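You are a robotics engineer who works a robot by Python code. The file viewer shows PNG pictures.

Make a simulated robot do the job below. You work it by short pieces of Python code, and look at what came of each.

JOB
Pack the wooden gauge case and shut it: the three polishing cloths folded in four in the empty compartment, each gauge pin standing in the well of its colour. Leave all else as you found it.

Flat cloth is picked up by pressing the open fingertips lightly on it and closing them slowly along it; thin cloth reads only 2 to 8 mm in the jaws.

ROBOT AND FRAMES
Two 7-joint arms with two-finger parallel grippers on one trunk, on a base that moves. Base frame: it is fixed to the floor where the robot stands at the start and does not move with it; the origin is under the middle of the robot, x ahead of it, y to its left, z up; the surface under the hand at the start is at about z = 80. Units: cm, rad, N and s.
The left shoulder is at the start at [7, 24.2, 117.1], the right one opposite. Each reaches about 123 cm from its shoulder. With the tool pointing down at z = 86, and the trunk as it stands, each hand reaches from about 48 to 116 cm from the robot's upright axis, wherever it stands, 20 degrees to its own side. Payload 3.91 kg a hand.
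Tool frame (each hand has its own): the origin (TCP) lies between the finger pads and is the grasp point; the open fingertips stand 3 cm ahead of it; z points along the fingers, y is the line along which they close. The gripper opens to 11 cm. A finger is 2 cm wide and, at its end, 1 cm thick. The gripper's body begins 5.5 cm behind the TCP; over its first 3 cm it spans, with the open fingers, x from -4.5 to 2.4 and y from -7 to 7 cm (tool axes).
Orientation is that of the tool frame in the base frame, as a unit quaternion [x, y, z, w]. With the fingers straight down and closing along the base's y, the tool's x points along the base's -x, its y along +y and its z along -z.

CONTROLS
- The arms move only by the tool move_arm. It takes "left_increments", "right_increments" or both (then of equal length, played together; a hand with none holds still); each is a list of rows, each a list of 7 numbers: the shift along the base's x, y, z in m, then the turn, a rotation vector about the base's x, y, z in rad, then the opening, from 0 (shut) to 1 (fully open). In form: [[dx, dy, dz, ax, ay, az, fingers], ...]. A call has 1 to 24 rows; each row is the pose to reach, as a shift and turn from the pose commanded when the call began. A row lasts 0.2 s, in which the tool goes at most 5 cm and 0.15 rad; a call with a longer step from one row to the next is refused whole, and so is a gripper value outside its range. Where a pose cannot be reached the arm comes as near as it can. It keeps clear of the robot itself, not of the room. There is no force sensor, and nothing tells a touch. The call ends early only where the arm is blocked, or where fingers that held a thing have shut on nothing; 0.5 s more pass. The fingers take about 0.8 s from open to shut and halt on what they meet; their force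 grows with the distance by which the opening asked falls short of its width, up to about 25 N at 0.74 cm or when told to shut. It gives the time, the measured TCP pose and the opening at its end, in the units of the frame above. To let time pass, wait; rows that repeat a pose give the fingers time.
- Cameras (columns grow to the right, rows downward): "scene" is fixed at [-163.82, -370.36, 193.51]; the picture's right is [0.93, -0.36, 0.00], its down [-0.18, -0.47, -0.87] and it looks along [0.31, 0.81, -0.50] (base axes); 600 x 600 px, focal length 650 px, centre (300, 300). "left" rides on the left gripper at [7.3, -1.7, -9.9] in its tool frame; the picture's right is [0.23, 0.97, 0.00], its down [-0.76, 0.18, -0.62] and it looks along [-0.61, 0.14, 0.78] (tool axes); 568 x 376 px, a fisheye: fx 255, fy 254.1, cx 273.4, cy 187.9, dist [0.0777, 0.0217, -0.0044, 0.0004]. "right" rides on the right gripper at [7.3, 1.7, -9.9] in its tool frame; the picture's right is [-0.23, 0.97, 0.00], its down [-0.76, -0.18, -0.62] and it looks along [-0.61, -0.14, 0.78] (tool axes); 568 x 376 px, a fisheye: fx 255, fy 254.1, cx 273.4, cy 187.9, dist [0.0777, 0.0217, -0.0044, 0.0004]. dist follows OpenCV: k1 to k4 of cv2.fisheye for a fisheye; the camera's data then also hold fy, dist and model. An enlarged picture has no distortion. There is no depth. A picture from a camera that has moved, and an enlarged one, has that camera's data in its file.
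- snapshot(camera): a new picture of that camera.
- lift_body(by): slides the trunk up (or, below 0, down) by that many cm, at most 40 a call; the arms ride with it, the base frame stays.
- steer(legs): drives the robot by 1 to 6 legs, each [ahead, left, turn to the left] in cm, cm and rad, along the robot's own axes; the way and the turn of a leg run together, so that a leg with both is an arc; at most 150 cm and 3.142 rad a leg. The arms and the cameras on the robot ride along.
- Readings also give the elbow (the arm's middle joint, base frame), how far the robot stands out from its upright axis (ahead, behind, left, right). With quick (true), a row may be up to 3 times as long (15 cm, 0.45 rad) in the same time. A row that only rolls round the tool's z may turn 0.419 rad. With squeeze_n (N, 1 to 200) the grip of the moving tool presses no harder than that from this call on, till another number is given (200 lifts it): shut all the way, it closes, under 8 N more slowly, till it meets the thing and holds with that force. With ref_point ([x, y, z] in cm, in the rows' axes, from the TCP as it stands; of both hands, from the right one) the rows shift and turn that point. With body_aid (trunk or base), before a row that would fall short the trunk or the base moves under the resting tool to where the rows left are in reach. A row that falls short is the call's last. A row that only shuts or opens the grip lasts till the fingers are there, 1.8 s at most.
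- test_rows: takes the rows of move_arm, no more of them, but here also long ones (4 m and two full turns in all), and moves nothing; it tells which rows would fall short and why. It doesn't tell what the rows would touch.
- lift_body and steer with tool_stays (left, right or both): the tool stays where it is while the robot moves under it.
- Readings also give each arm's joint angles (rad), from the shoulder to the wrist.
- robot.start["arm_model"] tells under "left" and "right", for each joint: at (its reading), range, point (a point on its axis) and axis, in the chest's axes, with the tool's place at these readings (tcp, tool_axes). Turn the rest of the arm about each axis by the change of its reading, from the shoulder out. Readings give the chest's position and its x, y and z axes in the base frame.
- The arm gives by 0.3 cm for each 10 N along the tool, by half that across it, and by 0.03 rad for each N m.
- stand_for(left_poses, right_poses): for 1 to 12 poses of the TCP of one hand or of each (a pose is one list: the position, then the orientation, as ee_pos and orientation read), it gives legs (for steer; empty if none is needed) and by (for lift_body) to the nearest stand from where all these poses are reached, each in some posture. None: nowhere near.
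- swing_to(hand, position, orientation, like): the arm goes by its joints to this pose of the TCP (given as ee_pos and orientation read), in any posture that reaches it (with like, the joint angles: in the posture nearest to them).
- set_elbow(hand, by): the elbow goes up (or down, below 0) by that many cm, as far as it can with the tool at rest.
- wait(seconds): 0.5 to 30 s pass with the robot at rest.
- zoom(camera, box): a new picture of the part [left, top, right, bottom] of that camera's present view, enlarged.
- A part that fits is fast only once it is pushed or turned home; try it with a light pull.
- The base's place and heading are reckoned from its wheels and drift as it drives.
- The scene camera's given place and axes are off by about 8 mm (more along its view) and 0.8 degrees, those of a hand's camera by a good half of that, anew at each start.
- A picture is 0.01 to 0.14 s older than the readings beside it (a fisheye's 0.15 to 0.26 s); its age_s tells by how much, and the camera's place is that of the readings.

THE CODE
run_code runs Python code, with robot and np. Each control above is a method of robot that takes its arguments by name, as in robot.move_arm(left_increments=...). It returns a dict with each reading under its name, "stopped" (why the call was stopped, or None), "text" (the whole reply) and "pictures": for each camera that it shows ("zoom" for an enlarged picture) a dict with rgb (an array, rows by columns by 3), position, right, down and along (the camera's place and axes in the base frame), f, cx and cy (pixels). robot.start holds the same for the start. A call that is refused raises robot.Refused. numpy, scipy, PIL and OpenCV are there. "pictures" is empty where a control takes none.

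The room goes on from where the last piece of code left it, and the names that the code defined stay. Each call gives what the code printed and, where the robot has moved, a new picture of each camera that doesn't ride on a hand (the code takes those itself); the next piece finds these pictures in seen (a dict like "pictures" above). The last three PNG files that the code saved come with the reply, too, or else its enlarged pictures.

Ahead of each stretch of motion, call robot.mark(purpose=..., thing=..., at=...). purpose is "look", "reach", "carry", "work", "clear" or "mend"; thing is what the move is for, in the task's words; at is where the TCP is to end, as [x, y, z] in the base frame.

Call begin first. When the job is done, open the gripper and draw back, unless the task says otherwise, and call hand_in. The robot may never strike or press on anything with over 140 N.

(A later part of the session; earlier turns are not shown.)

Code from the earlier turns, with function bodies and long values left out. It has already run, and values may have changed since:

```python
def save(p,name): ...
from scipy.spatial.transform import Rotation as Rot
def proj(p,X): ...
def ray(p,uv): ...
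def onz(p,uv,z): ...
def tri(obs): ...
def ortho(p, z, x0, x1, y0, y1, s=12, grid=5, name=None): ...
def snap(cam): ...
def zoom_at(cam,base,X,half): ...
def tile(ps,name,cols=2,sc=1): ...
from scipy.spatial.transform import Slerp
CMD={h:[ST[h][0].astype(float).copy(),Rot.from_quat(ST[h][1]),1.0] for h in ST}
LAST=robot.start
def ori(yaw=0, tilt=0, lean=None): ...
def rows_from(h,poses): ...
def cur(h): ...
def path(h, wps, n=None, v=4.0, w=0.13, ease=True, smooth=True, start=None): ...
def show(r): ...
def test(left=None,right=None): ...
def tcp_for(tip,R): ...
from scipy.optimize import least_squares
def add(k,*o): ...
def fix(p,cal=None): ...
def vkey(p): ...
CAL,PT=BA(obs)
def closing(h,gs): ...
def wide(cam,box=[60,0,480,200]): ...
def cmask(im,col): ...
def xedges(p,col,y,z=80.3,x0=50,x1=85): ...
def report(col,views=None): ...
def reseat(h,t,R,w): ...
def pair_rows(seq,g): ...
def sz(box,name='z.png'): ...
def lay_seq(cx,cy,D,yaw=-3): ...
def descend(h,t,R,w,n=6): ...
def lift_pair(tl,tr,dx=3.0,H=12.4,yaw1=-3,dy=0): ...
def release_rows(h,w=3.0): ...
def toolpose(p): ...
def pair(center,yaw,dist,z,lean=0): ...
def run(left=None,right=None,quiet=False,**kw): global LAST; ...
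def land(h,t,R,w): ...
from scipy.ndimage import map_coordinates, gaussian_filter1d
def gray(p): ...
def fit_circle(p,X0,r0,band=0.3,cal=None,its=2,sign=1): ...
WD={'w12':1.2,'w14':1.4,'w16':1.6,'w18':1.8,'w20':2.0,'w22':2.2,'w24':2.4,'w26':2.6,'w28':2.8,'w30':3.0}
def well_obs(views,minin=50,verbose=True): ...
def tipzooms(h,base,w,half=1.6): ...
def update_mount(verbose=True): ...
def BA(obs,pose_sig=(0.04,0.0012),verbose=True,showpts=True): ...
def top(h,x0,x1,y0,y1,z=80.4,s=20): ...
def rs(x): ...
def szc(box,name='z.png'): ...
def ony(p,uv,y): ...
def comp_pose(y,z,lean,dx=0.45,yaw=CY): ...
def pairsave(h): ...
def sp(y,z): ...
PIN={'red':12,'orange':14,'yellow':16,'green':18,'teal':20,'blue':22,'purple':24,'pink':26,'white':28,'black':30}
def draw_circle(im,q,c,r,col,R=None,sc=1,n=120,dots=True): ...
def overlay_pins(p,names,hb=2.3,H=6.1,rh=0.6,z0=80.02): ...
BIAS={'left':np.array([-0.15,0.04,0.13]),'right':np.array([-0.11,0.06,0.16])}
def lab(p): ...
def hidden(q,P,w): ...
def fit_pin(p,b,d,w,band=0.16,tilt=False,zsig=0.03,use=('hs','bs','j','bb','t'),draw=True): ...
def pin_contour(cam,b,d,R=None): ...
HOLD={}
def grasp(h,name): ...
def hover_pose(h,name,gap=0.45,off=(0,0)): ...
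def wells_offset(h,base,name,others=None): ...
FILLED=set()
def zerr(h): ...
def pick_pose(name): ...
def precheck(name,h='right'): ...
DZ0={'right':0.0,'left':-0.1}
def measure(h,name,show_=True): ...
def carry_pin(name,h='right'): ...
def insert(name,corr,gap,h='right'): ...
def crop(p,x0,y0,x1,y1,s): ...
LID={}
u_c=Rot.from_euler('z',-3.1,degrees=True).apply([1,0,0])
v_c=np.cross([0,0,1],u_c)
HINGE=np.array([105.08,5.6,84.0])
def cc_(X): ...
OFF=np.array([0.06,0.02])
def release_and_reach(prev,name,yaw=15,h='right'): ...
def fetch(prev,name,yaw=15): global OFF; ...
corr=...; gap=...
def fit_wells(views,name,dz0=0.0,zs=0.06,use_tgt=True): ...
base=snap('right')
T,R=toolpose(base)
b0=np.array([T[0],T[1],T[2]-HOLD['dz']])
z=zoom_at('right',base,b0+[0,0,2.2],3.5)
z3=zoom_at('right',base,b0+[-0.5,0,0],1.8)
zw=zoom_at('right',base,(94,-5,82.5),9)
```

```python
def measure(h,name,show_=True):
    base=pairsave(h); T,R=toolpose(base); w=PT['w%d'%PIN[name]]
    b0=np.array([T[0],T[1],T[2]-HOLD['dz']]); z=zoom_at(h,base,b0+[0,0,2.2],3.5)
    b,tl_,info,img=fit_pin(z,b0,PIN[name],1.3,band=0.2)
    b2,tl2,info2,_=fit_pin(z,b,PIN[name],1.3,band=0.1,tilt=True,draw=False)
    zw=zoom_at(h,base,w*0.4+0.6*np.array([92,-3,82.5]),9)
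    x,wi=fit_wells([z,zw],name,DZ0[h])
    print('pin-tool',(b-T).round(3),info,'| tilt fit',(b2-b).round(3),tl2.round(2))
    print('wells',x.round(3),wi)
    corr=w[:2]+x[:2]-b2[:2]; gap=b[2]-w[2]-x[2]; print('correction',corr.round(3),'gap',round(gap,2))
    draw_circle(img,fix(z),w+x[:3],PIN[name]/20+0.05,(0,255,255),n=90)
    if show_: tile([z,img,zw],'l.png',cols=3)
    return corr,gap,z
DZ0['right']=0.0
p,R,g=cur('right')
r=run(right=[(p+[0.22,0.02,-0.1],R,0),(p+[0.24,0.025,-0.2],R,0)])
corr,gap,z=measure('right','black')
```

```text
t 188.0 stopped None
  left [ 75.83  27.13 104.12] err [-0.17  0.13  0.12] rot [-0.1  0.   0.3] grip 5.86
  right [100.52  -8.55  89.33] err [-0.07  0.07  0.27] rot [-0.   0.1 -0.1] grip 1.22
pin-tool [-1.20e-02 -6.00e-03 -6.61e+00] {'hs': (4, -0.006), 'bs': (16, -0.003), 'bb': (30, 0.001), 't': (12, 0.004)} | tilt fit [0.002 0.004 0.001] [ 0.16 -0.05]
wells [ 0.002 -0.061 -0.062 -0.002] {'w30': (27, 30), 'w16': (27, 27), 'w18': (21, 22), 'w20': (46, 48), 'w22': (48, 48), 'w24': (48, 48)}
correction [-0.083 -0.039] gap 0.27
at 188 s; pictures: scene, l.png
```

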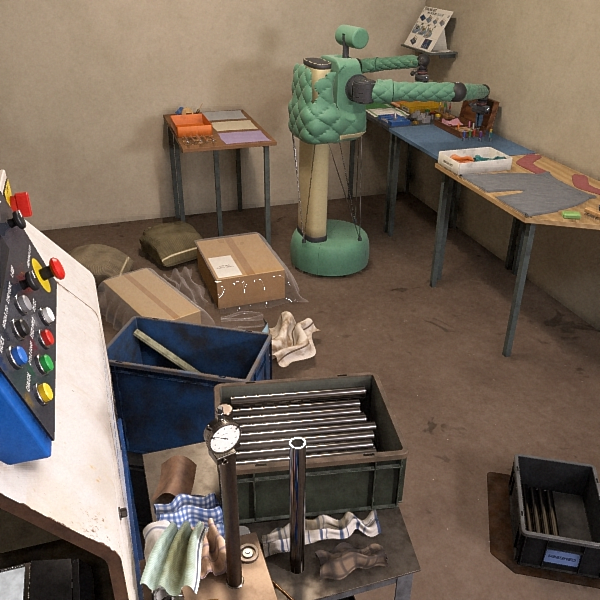

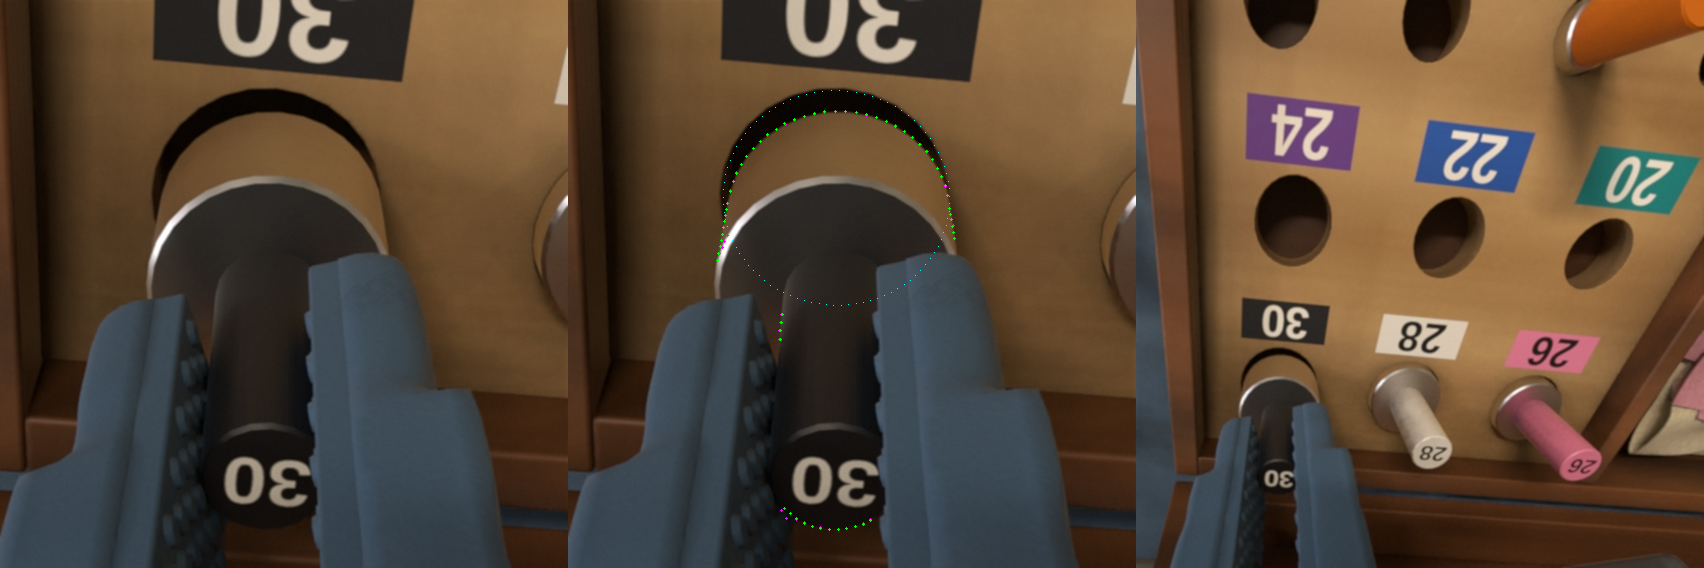

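```python
ok=insert('black',corr*0.9,gap)
```

```text
entered: give -0.02 xy [-0.13  0.05  0.26]
seated: give 0.06 foot above table 0.8
at 190 s; pictures: scene, z.png
```

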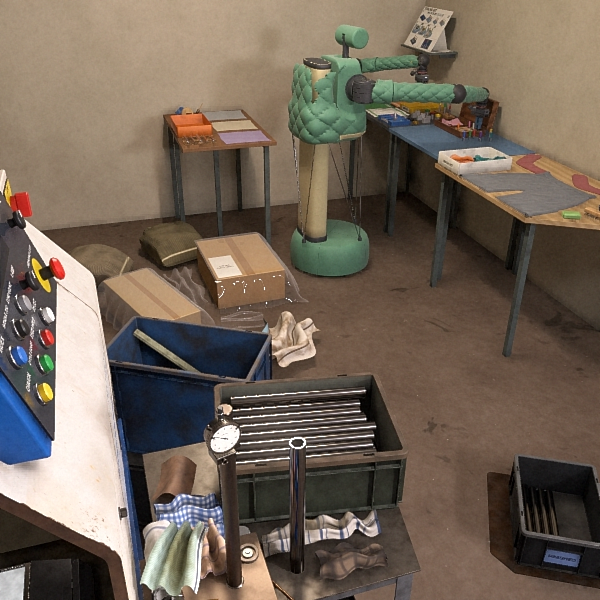

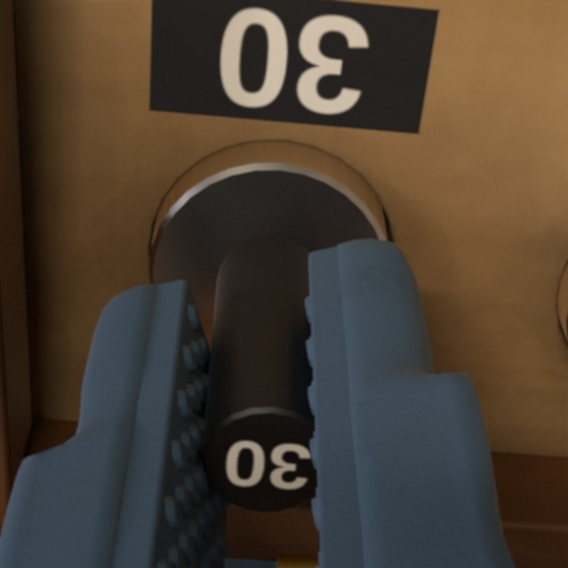

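```python
def boxpts(lo,hi,st=0.5):
    ax=[np.linspace(l,h,max(2,int(np.ceil((h-l)/st))+1)) for l,h in zip(lo,hi)]
    G=np.stack(np.meshgrid(*ax,indexing='ij'),-1).reshape(-1,3)
    m=np.zeros(len(G),bool)
    for k in range(3): m|=(G[:,k]==lo[k])|(G[:,k]==hi[k])
    return G[m]
BODY=np.vstack([boxpts((-2.5,-7,-11.5),(2.5,7,-5.5)),boxpts((-4.5,-2.2,-9),(0,2.2,-5.5)),boxpts((6.3,-3.8,-13),(10.5,3.8,-9))]+
  [np.array([[4.4*np.cos(a),4.4*np.sin(a),z] for a in np.linspace(0,6.28,30) for z in np.arange(-23,-11,1.0)])])
HG=HINGE+u_c*(-0.15)+np.array([0,0,0.15])
def lid_frame(P,ang):
    d=np.asarray(P)-HG; a=np.radians(ang); er=-np.cos(a)*u_c+np.sin(a)*np.array([0,0,1.]); en=np.sin(a)*u_c+np.cos(a)*np.array([0,0,1.])
    return np.stack([d@er,d@v_c,d@en],-1)
def boxdist(Q,lo,hi): return np.linalg.norm(np.maximum(np.maximum(np.array(lo)-Q,Q-np.array(hi)),0),axis=-1)
def lid_clear(rows,ang=100.6):
    return [round(float(boxdist(lid_frame(R.apply(BODY)+p,ang),(0,-18.45,-0.1),(19,17.8,3.9)).min()),1) for p,R,g in rows]
print({k:lid_frame(X,100.6).round(2) for k,X in LID.items()})
p,R,g=cur('right'); Rn=ori(22,0); gp=pick_pose('yellow'); S=Slerp([0,1],Rot.concatenate([R,Rn]))
wp=[(np.r_[p[:2],90.4],R,2.3),((100.3,-10.2,92.0),S(0.2),2.4),((100.7,-15,92.5),S(0.8),2.6),((102.3,-18.3,92.0),Rn,2.6),(np.r_[gp[:2],90.0],Rn,2.6),(gp+[0,0,0.9],Rn,2.6)]
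rowsY=path('right',wp,v=3.0,start=(p,R,2.3))+[(gp+[0,0,0.2],Rn,2.6),(gp,Rn,2.6)]
print(lid_clear(rowsY)); test(right=rowsY)
```

```text
{'rimR': array([ 18.83, -18.4 ,   0.09]), 'topR': array([ 18.82, -18.36,   3.87]), 'tabR': array([20.97, -4.12,  2.18]), 'tabL': array([20.76,  2.41,  2.58])}
[0.4, 0.8, 1.2, 1.2, 1.7, 1.8, 1.5, 0.9, 0.7, 0.6, 0.5]
every row is in reach
at 190 s; pictures: scene
```

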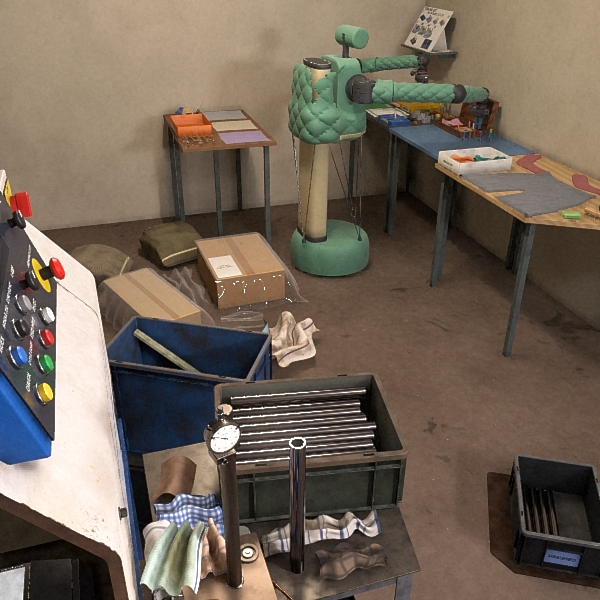

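```python
for yw in (18,22,26,30,35):
    print(yw,[lid_clear([(gp,ori(yw,-t),0)])[0] for t in (0,4,8)])
print(ori(22,-8).as_matrix()[:,2])
```

```text
18 [0.3, 0.7, 1.1]
22 [0.5, 1.0, 1.4]
26 [0.9, 1.3, 1.6]
30 [1.0, 1.2, 1.4]
35 [0.8, 1.0, 1.3]
[ 0.12903905  0.05213516 -0.99026807]
at 190 s; pictures: none, as the robot has not moved
```

```python
Rn=ori(28,0); S=Slerp([0,1],Rot.concatenate([R,Rn]))
wp=[(np.r_[p[:2],90.4],R,2.3),((100.3,-10.2,92.0),S(0.15),2.4),((100.7,-15,92.5),S(0.7),2.6),((102.3,-18.3,92.0),Rn,2.6),(np.r_[gp[:2],90.0],Rn,2.6),(gp+[0,0,0.9],Rn,2.6)]
rowsY=path('right',wp,v=3.0,start=(p,R,2.3))+[(gp+[0,0,0.2],Rn,2.6),(gp,Rn,2.6)]
print(lid_clear(rowsY)); t=test(right=rowsY)
if 'every row' in t['text']:
    robot.mark(purpose='clear',thing='black gauge pin',at=[float(v) for v in p+[0,0,3.5]])
    run(right=[(p,R,1.7),(p+[0,0,0.1],R,2.3)],quiet=True)
    robot.mark(purpose='reach',thing='yellow gauge pin',at=[float(v) for v in gp])
    r=run(right=rowsY)
    d,z,img=precheck('yellow'); tile([img,snap('right')],'r.png'); s1=szc([455,90,515,150])
```

```text
[0.4, 0.8, 1.1, 1.1, 1.7, 1.8, 1.2, 1.1, 1.1, 1.0, 1.0]
right hand would fall short: row 6, 7, 8, 9, 10, 11 (row 6: joint 7 at its end (1 is at the shoulder); short by 0.7 cm and 0.017 rad; another posture of the arm reaches the last pose; with body_aid the robot looks for a place from which the rows are in reach)
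at 190 s; pictures: scene
```

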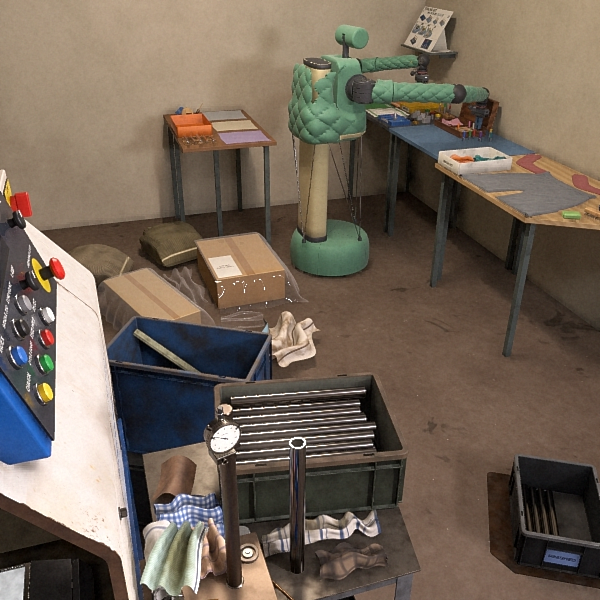

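```python
Rn=ori(19,-9); S=Slerp([0,1],Rot.concatenate([R,Rn]))
wp=[(np.r_[p[:2],90.4],R,2.3),((100.3,-10.2,92.0),S(0.25),2.4),((101.0,-15,92.5),S(0.85),2.6),((102.6,-18.1,92.0),Rn,2.6),(np.r_[gp[:2],90.0],Rn,2.6),(gp+[0,0,0.9],Rn,2.6)]
rowsY=path('right',wp,v=3.0,start=(p,R,2.3))+[(gp+[0,0,0.2],Rn,2.6),(gp,Rn,2.6)]
print(lid_clear(rowsY)); t=test(right=rowsY)
if 'every row' in t['text']:
    robot.mark(purpose='clear',thing='black gauge pin',at=[float(v) for v in p+[0,0,3.5]])
    run(right=[(p,R,1.7),(p+[0,0,0.1],R,2.3)],quiet=True)
    robot.mark(purpose='reach',thing='yellow gauge pin',at=[float(v) for v in gp])
    r=run(right=rowsY)
    d,z,img=precheck('yellow'); tile([img,snap('right')],'r.png'); s1=szc([455,90,515,150])
```

```text
[0.4, 0.8, 1.4, 1.6, 2.2, 2.2, 1.9, 1.6, 1.4, 1.3, 1.2]
every row is in reach
t 193.6 stopped None
  left [ 75.83  27.14 104.12] err [-0.17  0.14  0.12] rot [-0.1  0.   0.3] grip 5.86
  right [104.   -18.12  86.71] err [-0.12  0.02  0.27] rot [-0.3  0.4 -0.3] grip 2.61
yellow pin [104.011 -18.007  80.036] in tool [0.938 0.099 6.617] {'hs': (32, 0.004), 'bs': (17, 0.0), 'bb': (30, -0.001), 't': (14, 0.002)}
at 194 s; pictures: scene, r.png, z.png
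```

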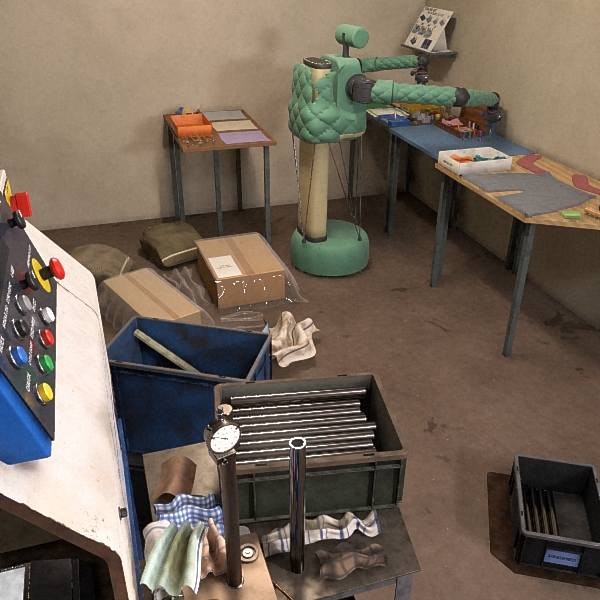

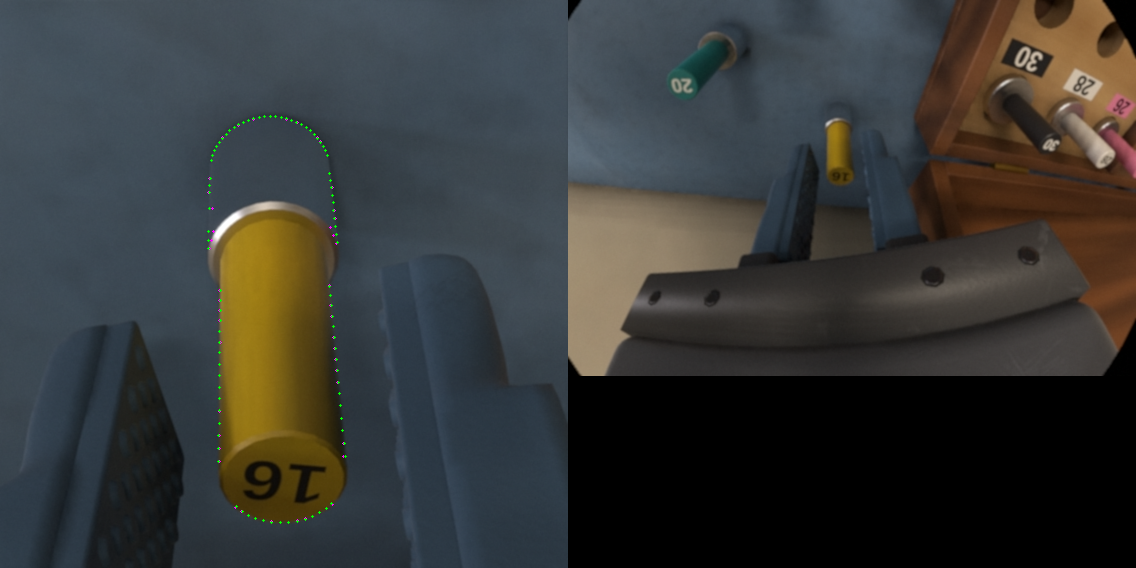

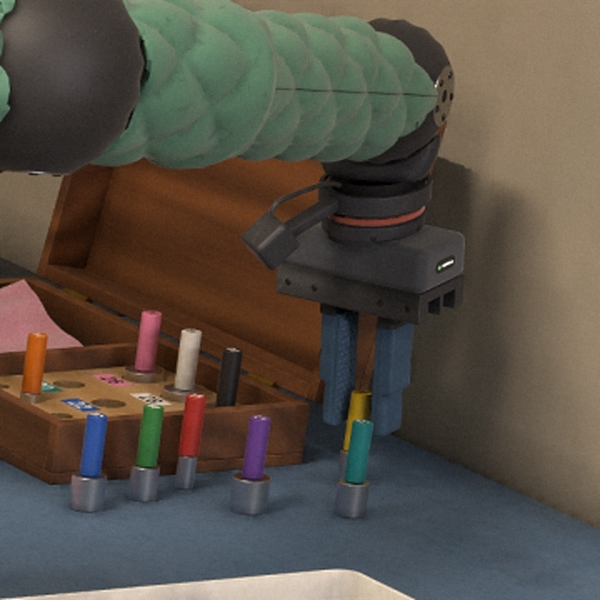

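```python
def carry_pin(name,h='right'):
    w=PT['w%d'%PIN[name]]
    robot.mark(purpose='carry',thing=name+' gauge pin',at=[float(w[0]),float(w[1]),87.5])
    grasp(h,name)
    p0=CMD[h][0].copy(); e=hover_pose(h,name,off=OFF); u=(e-p0)*[1,1,0]; L_=np.linalg.norm(u); u/=L_
    ztop=p0[2]+8.2
    wp=[(p0+[0,0,5.2],None,0),(np.r_[(p0+u*1.3)[:2],ztop-0.6],None,0),(np.r_[(p0+u*L_/2)[:2],ztop+0.5],None,0),(np.r_[(e-u*1.3)[:2],ztop-0.5],None,0),(np.r_[e[:2],ztop-3.0],None,0),(e+[0,0,1.0],None,0)]
    rows=path(h,wp,v=3.6)+[(e+[0,0,0.2],CMD[h][1],0),(e,CMD[h][1],0)]
    cl=min(lid_clear(rows)); assert cl>0.7,cl
    return run(**{h:rows})
OFF=np.array([0.04,0.02])
carry_pin('yellow'); corr,gap,z=measure('right','yellow')
```

```text
grip 1.17 tcp [104.   -18.12  86.75]
t 197.6 stopped None
  left [ 75.82  27.14 104.14] err [-0.18  0.14  0.14] rot [-0.1  0.   0.3] grip 5.86
  right [90.09 -4.8  89.58] err [-0.18  0.06  0.25] rot [-0.2 -0.1  0. ] grip 1.17
pin-tool [ 4.500e-02 -5.000e-03 -6.692e+00] {'hs': (4, 0.01), 'bs': (18, 0.003), 'bb': (30, 0.0), 't': (10, 0.001)} | tilt fit [ 0.006 -0.005 -0.012] [-0.27  0.09]
wells [ 0.023 -0.064 -0.195  0.   ] {'w16': (30, 30), 'w18': (47, 48), 'w24': (29, 29), 'w12': (38, 48), 'w20': (34, 45)}
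correction [ 0.075 -0.018] gap 0.58
at 198 s; pictures: scene, l.png
```

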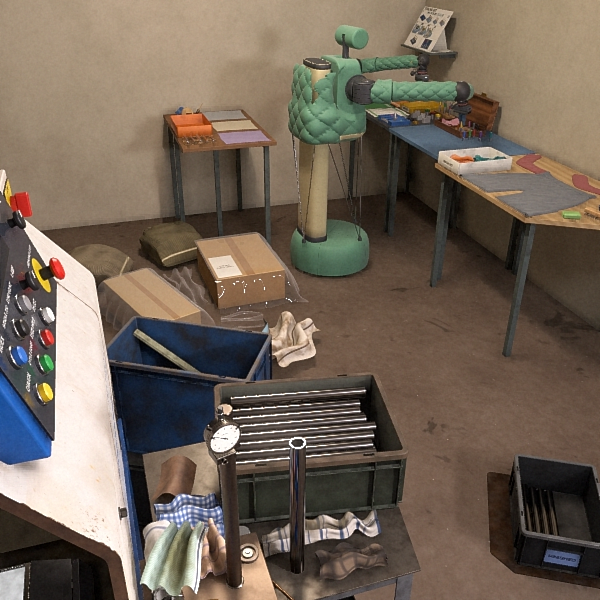

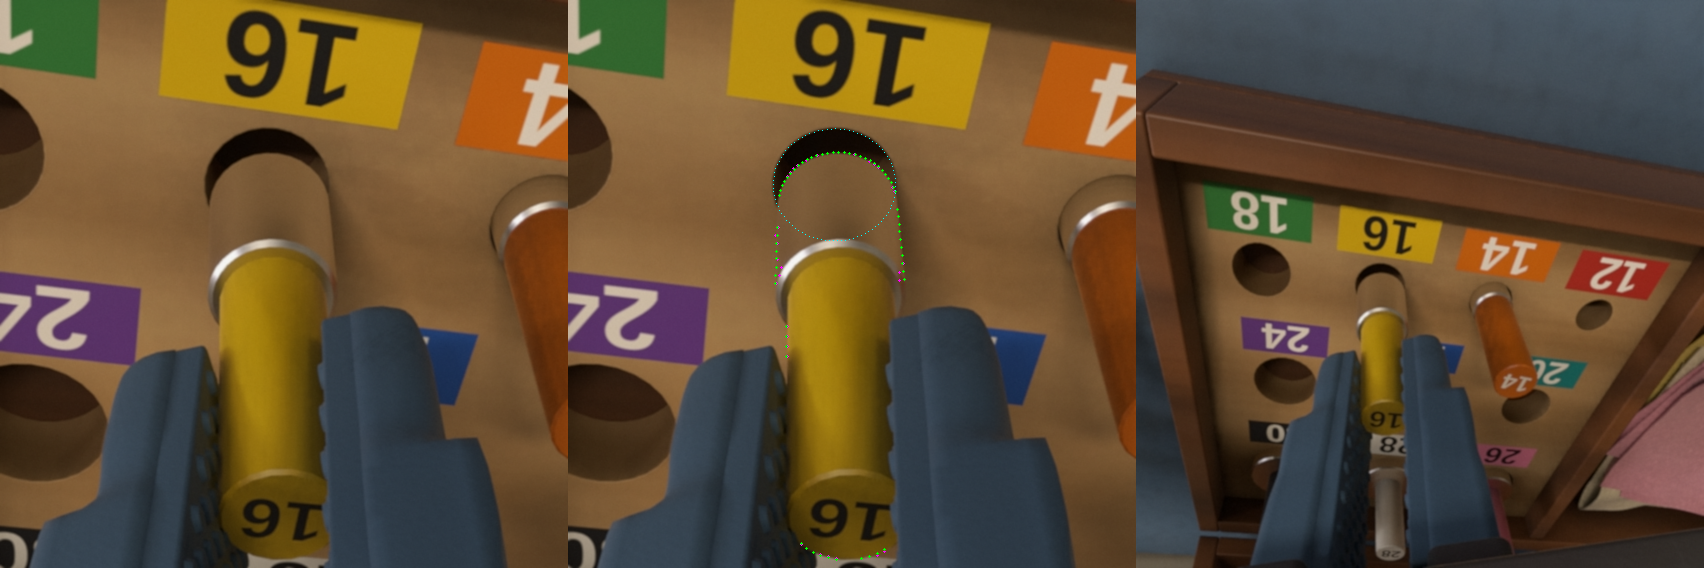

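```python
LAST=robot.wait(seconds=0.5); show(LAST)
corr,gap,z=measure('right','yellow')
```

```text
t 198.1 stopped None
  left [ 75.82  27.13 104.13] err [-0.18  0.13  0.13] rot [-0.1  0.   0.3] grip 5.86
  right [90.09 -4.8  89.6 ] err [-0.18  0.06  0.27] rot [-0.2 -0.1  0. ] grip 1.17
pin-tool [ 0.031 -0.008 -6.669] {'hs': (4, 0.009), 'bs': (17, 0.0), 'bb': (30, 0.0), 't': (9, 0.0)} | tilt fit [ 0.006 -0.005 -0.011] [-0.27  0.09]
wells [ 0.027 -0.054 -0.057 -0.001] {'w16': (30, 30), 'w18': (44, 48), 'w24': (29, 29), 'w12': (39, 48), 'w20': (33, 43)}
correction [ 0.093 -0.005] gap 0.49
at 198 s; pictures: scene, l.png
```

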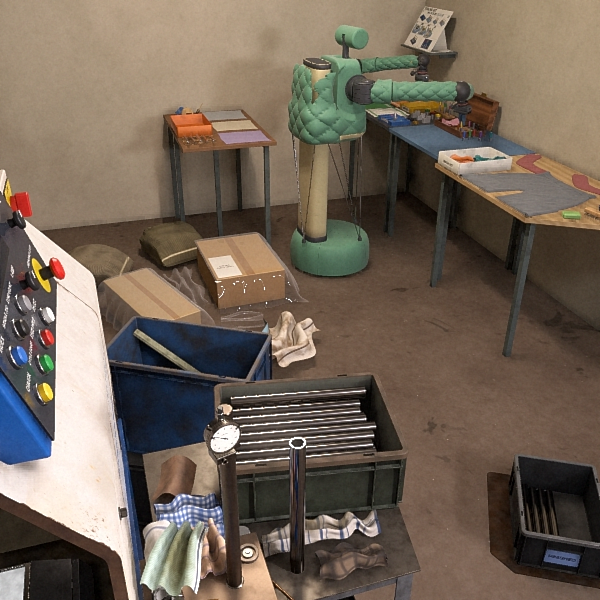

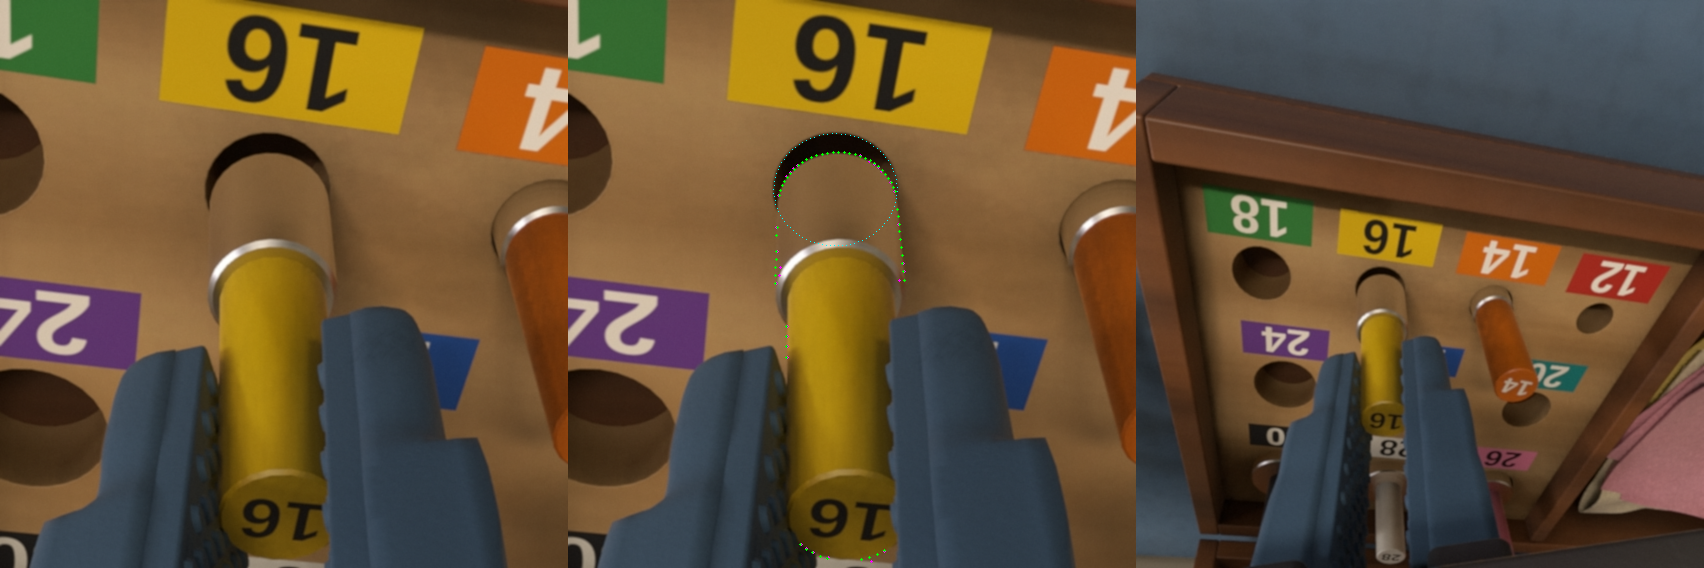

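```python
def fetch(prev,name,yaw=12):
    global OFF,LAST
    d=release_and_reach(prev,name,yaw)
    if abs(d[1])>0.22 or abs(d[0])>0.3: print('OFF CENTRE'); return None,None
    OFF=np.array([0.03,0.02])
    carry_pin(name); LAST=robot.wait(seconds=0.5); corr,gap,z=measure('right',name); return corr,gap
if insert('yellow',corr*0.88,gap): corr,gap=fetch('yellow','teal')
```

```text
entered: give 0.02 xy [-0.15  0.02  0.28]
seated: give 0.1 foot above table 0.8
at [ 99.55 -24.5   86.69] [-0.12  0.01  0.25]
teal pin [ 99.625 -24.411  79.948] in tool [-0.143  0.085  6.742] {'hs': (32, 0.003), 'bs': (16, 0.004), 'bb': (22, 0.001), 't': (14, -0.001)}
grip 1.18 tcp [ 99.54 -24.45  86.73]
t 209.0 stopped None
  left [ 75.83  27.13 104.13] err [-0.17  0.13  0.13] rot [-0.1  0.   0.3] grip 5.86
  right [95.39  2.08 89.62] err [-0.07  0.01  0.31] rot [ 0.1  0.1 -0.1] grip 1.18
pin-tool [ 0.01   0.017 -6.648] {'hs': (16, 0.001), 'bs': (14, 0.0), 'bb': (30, -0.0), 't': (12, 0.002)} | tilt fit [ 0.003 -0.    -0.008] [-0.01  0.03]
wells [ 0.028 -0.045 -0.036 -0.016] {'w20': (23, 30), 'w12': (36, 48), 'w18': (37, 45), 'w22': (48, 48), 'w24': (46, 48)}
correction [0.008 0.003] gap 0.5
at 210 s; pictures: scene, z.png, r.png, l.png
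```

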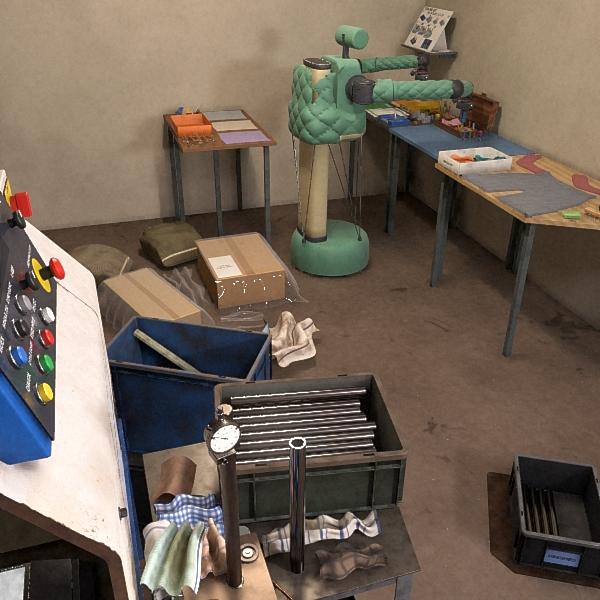

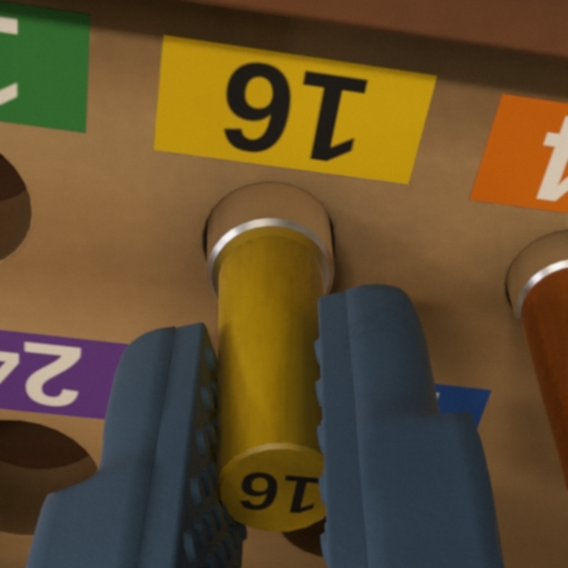

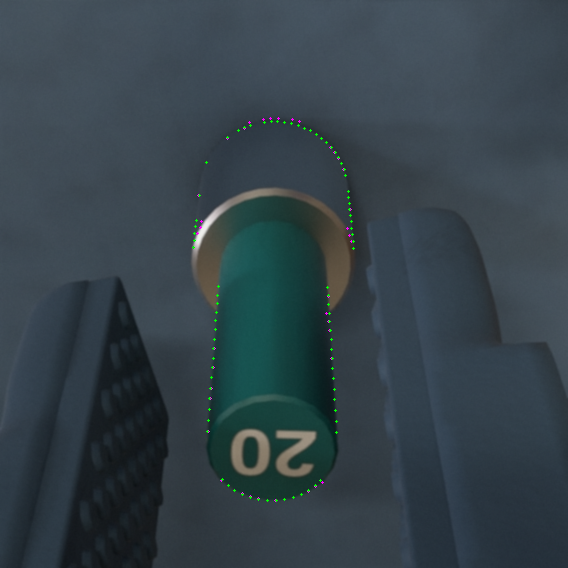

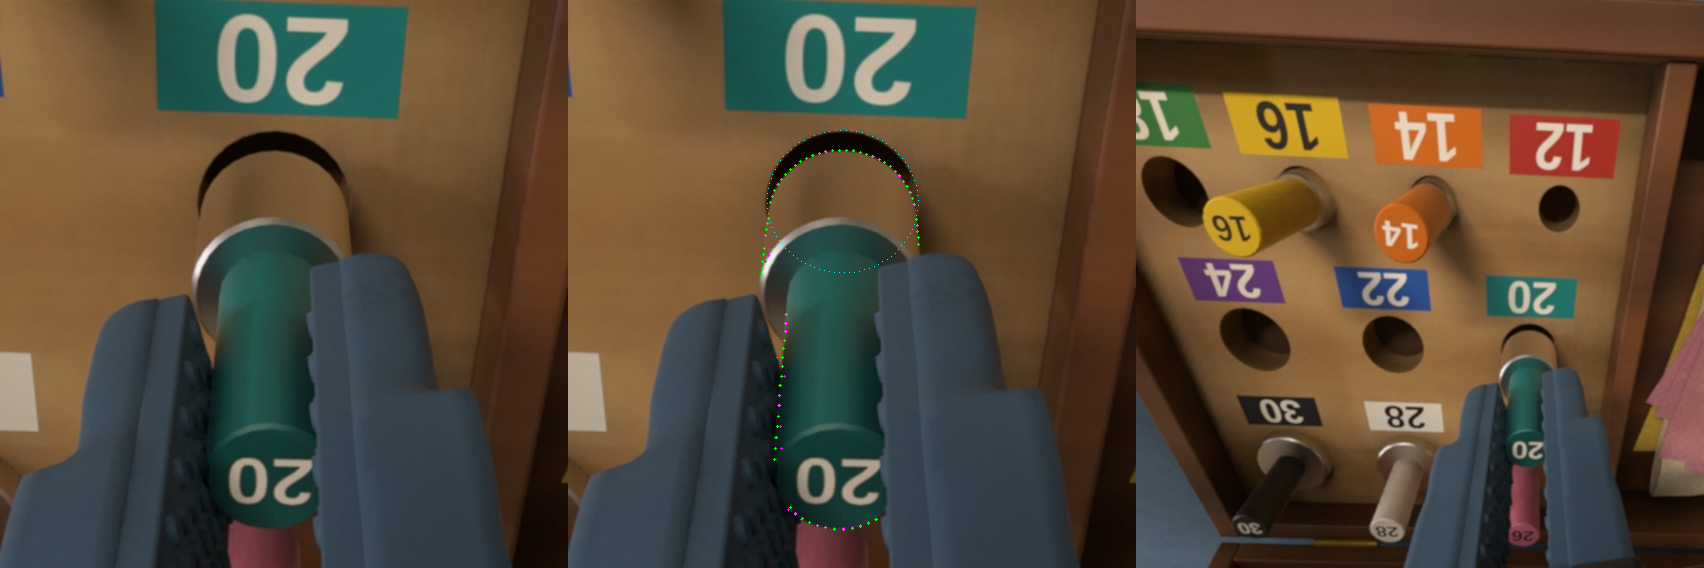

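```python
if insert('teal',corr*0.9,gap): corr,gap=fetch('teal','purple')
```

```text
entered: give -0.03 xy [-0.13  0.01  0.27]
seated: give 0.08 foot above table 0.8
at [ 93.94 -21.48  86.71] [-0.12 -0.01  0.27]
purple pin [ 93.891 -21.367  79.747] in tool [-0.009  0.163  6.974] {'hs': (32, 0.003), 'bs': (18, -0.003), 'bb': (30, 0.0), 't': (14, -0.0)}
grip 1.2 tcp [ 93.91 -21.4   86.71]
t 218.8 stopped None
  left [ 75.82  27.14 104.12] err [-0.18  0.14  0.12] rot [-0.1  0.   0.3] grip 5.86
  right [94.76 -8.25 89.57] err [-0.14  0.07  0.27] rot [-0.2  0.1  0. ] grip 1.2
pin-tool [-1.500e-02 -4.000e-03 -6.604e+00] {'hs': (16, 0.01), 'bs': (15, 0.004), 'bb': (30, -0.003), 't': (12, -0.002)} | tilt fit [ 0.    -0.008 -0.009] [-0.21  0.13]
wells [ 0.019 -0.051 -0.036 -0.001] {'w24': (30, 30), 'w12': (30, 48), 'w18': (48, 48), 'w22': (48, 48)}
correction [0.109 0.01 ] gap 0.54
at 219 s; pictures: scene, z.png, r.png, l.png
```

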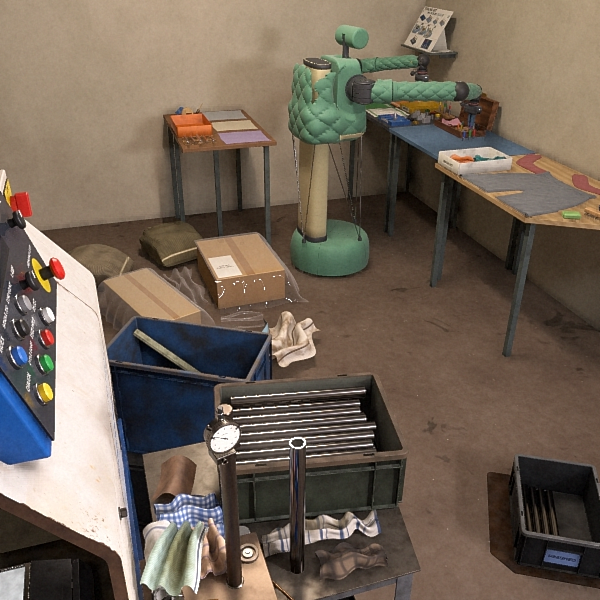

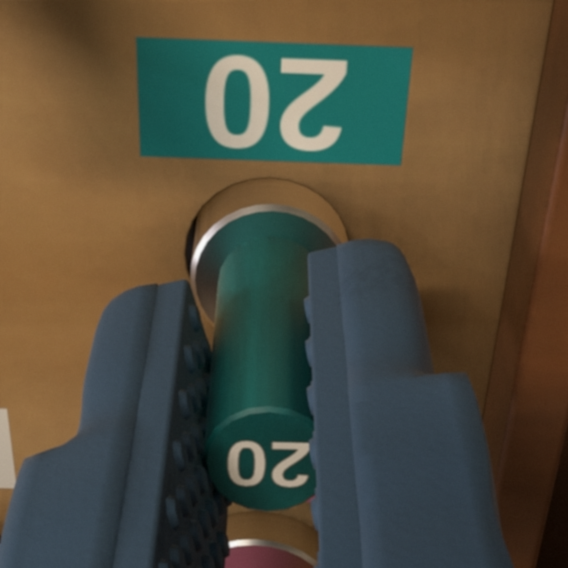

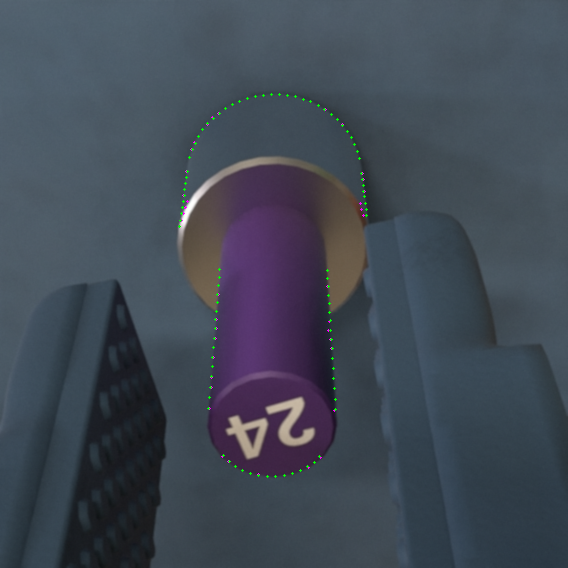

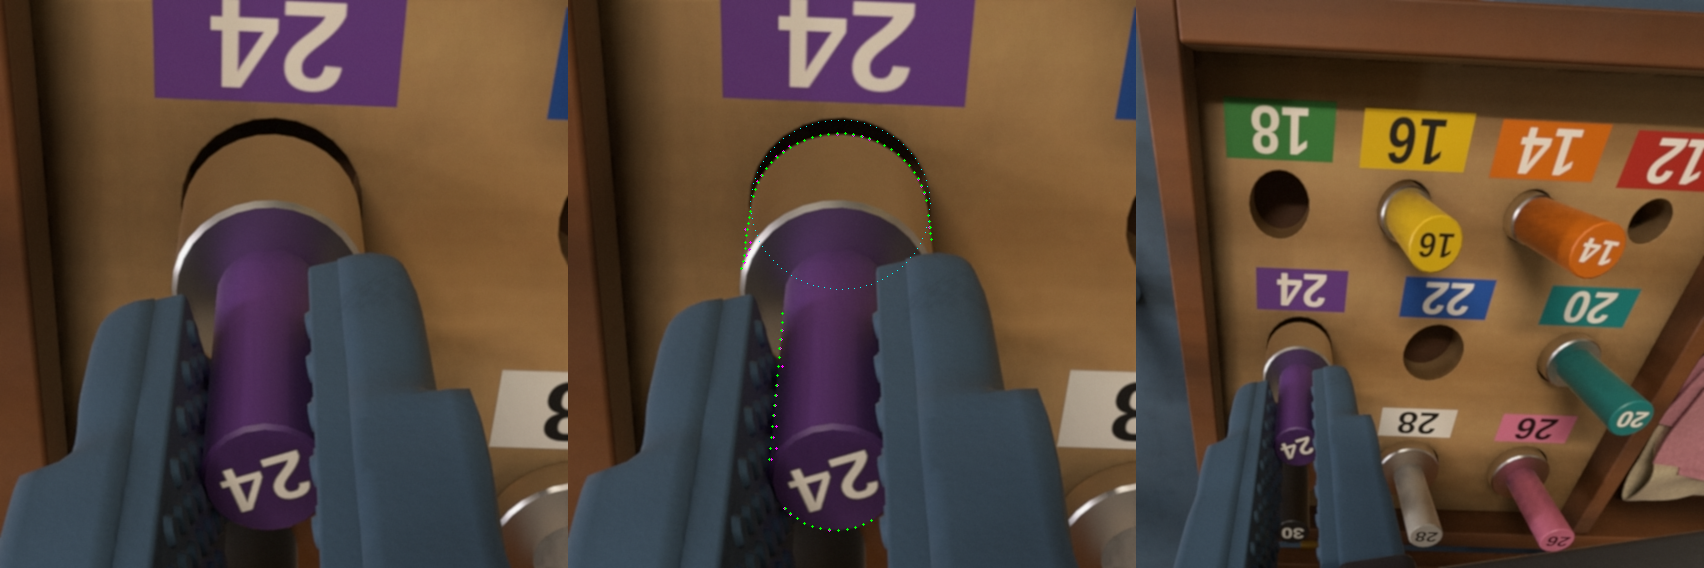

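```python
DZ0['right']=-0.035
if insert('purple',corr*0.85,gap): corr,gap=fetch('purple','red')
```

```text
entered: give -0.1 xy [-0.14  0.05  0.21]
seated: give 0.07 foot above table 0.77
at [ 93.2  -15.34  86.74] [-0.12  0.09  0.3 ]
red pin [ 93.147 -15.322  79.624] in tool [1.000e-03 7.300e-02 7.115e+00] {'hs': (32, 0.008), 'bs': (17, -0.004), 'bb': (30, -0.0), 't': (14, -0.001)}
grip 1.17 tcp [ 93.22 -15.43  86.73]
t 228.2 stopped None
  left [ 75.79  27.13 104.15] err [-0.21  0.13  0.15] rot [-0.1 -0.1  0.3] grip 5.86
  right [90.6   3.27 89.54] err [-0.11  0.15  0.24] rot [0.1 0.2 0. ] grip 1.17
pin-tool [ 4.000e-03  2.300e-02 -6.615e+00] {'hs': (16, 0.014), 'bs': (13, 0.0), 'bb': (30, -0.003), 't': (12, -0.001)} | tilt fit [-0.001 -0.007 -0.006] [-0.26  0.14]
wells [ 0.025 -0.056 -0.035 -0.021] {'w12': (27, 30), 'w18': (44, 48), 'w22': (48, 48)}
correction [ 0.097 -0.055] gap 0.41
at 229 s; pictures: scene, z.png, r.png, l.png
```

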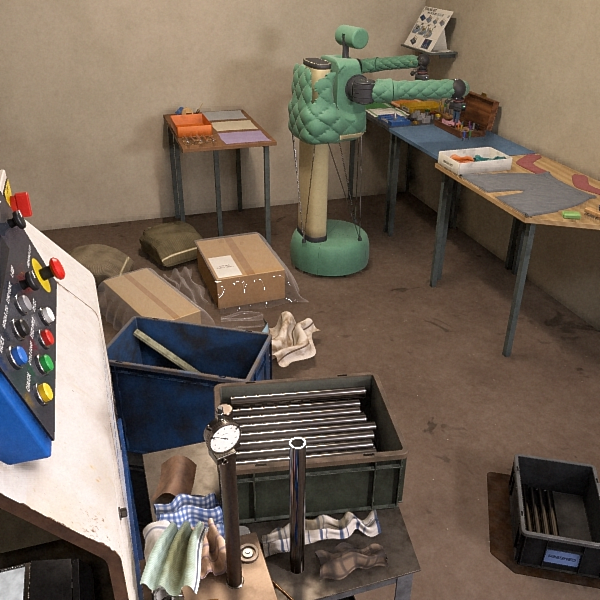

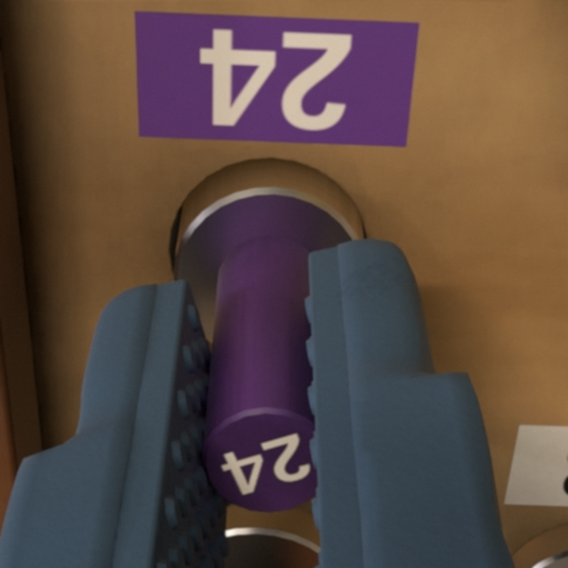

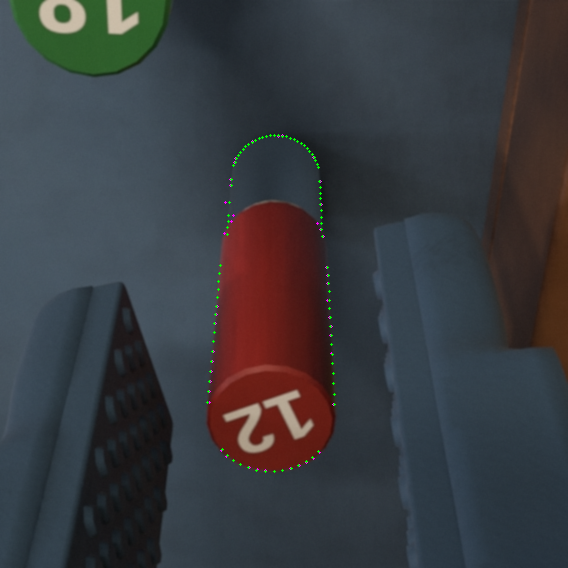

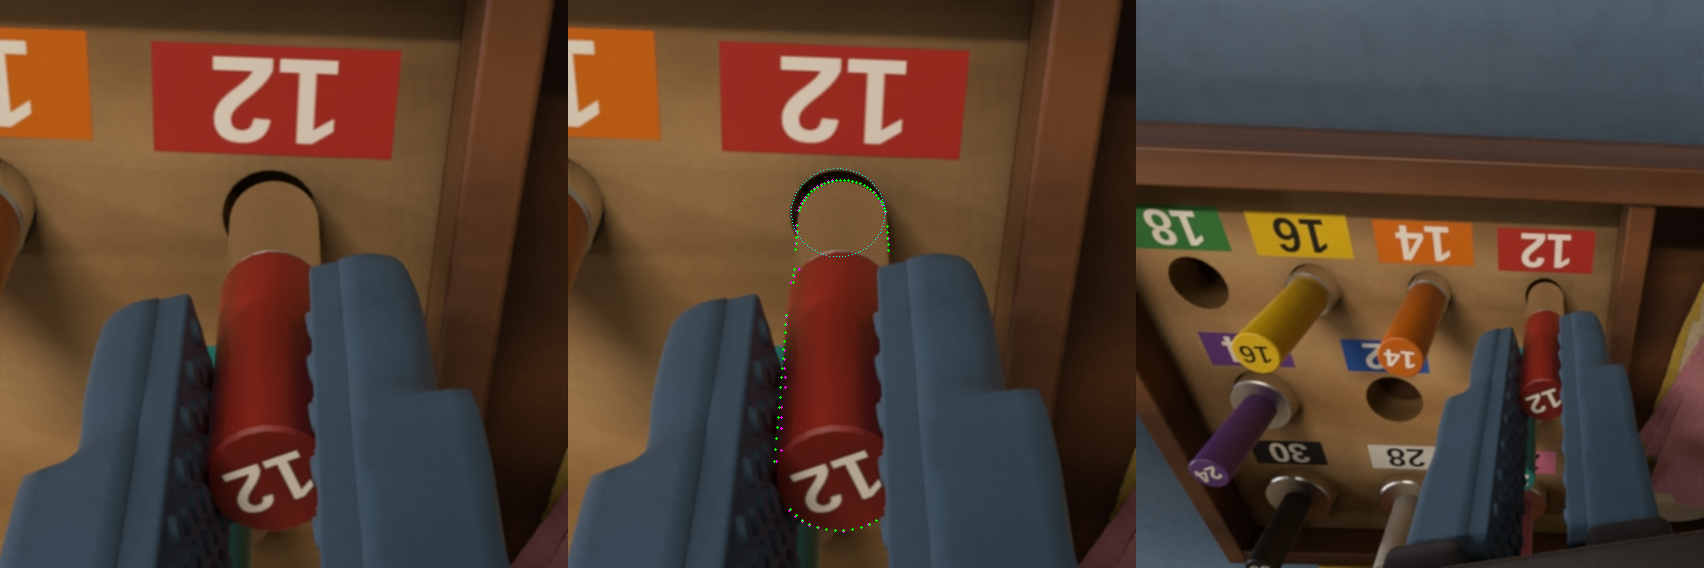

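```python
if insert('red',corr*0.9,gap): corr,gap=fetch('red','green')
```

```text
entered: give -0.02 xy [-0.1   0.1   0.14]
seated: give 0.12 foot above table 0.78
at [ 89.07 -16.74  86.6 ] [-0.12  0.03  0.16]
green pin [ 89.011 -16.627  79.897] in tool [0.012 0.137 6.696] {'hs': (32, 0.004), 'bs': (16, -0.003), 'bb': (30, -0.0), 't': (14, 0.001)}
grip 1.18 tcp [ 89.04 -16.67  86.66]
t 237.9 stopped None
  left [ 75.82  27.12 104.12] err [-0.18  0.12  0.12] rot [-0.1  0.   0.3] grip 5.86
  right [89.94 -8.74 89.42] err [-0.12  0.12  0.17] rot [-0.1  0.1  0. ] grip 1.18
pin-tool [-2.100e-02 -3.000e-03 -6.568e+00] {'hs': (16, 0.006), 'bs': (15, 0.001), 'bb': (30, -0.001), 't': (12, 0.0)} | tilt fit [ 0.001 -0.004 -0.004] [-0.13  0.05]
wells [ 0.02  -0.04  -0.045 -0.001] {'w18': (30, 30), 'w22': (34, 40)}
correction [ 0.083 -0.038] gap 0.42
at 238 s; pictures: scene, z.png, r.png, l.png
```

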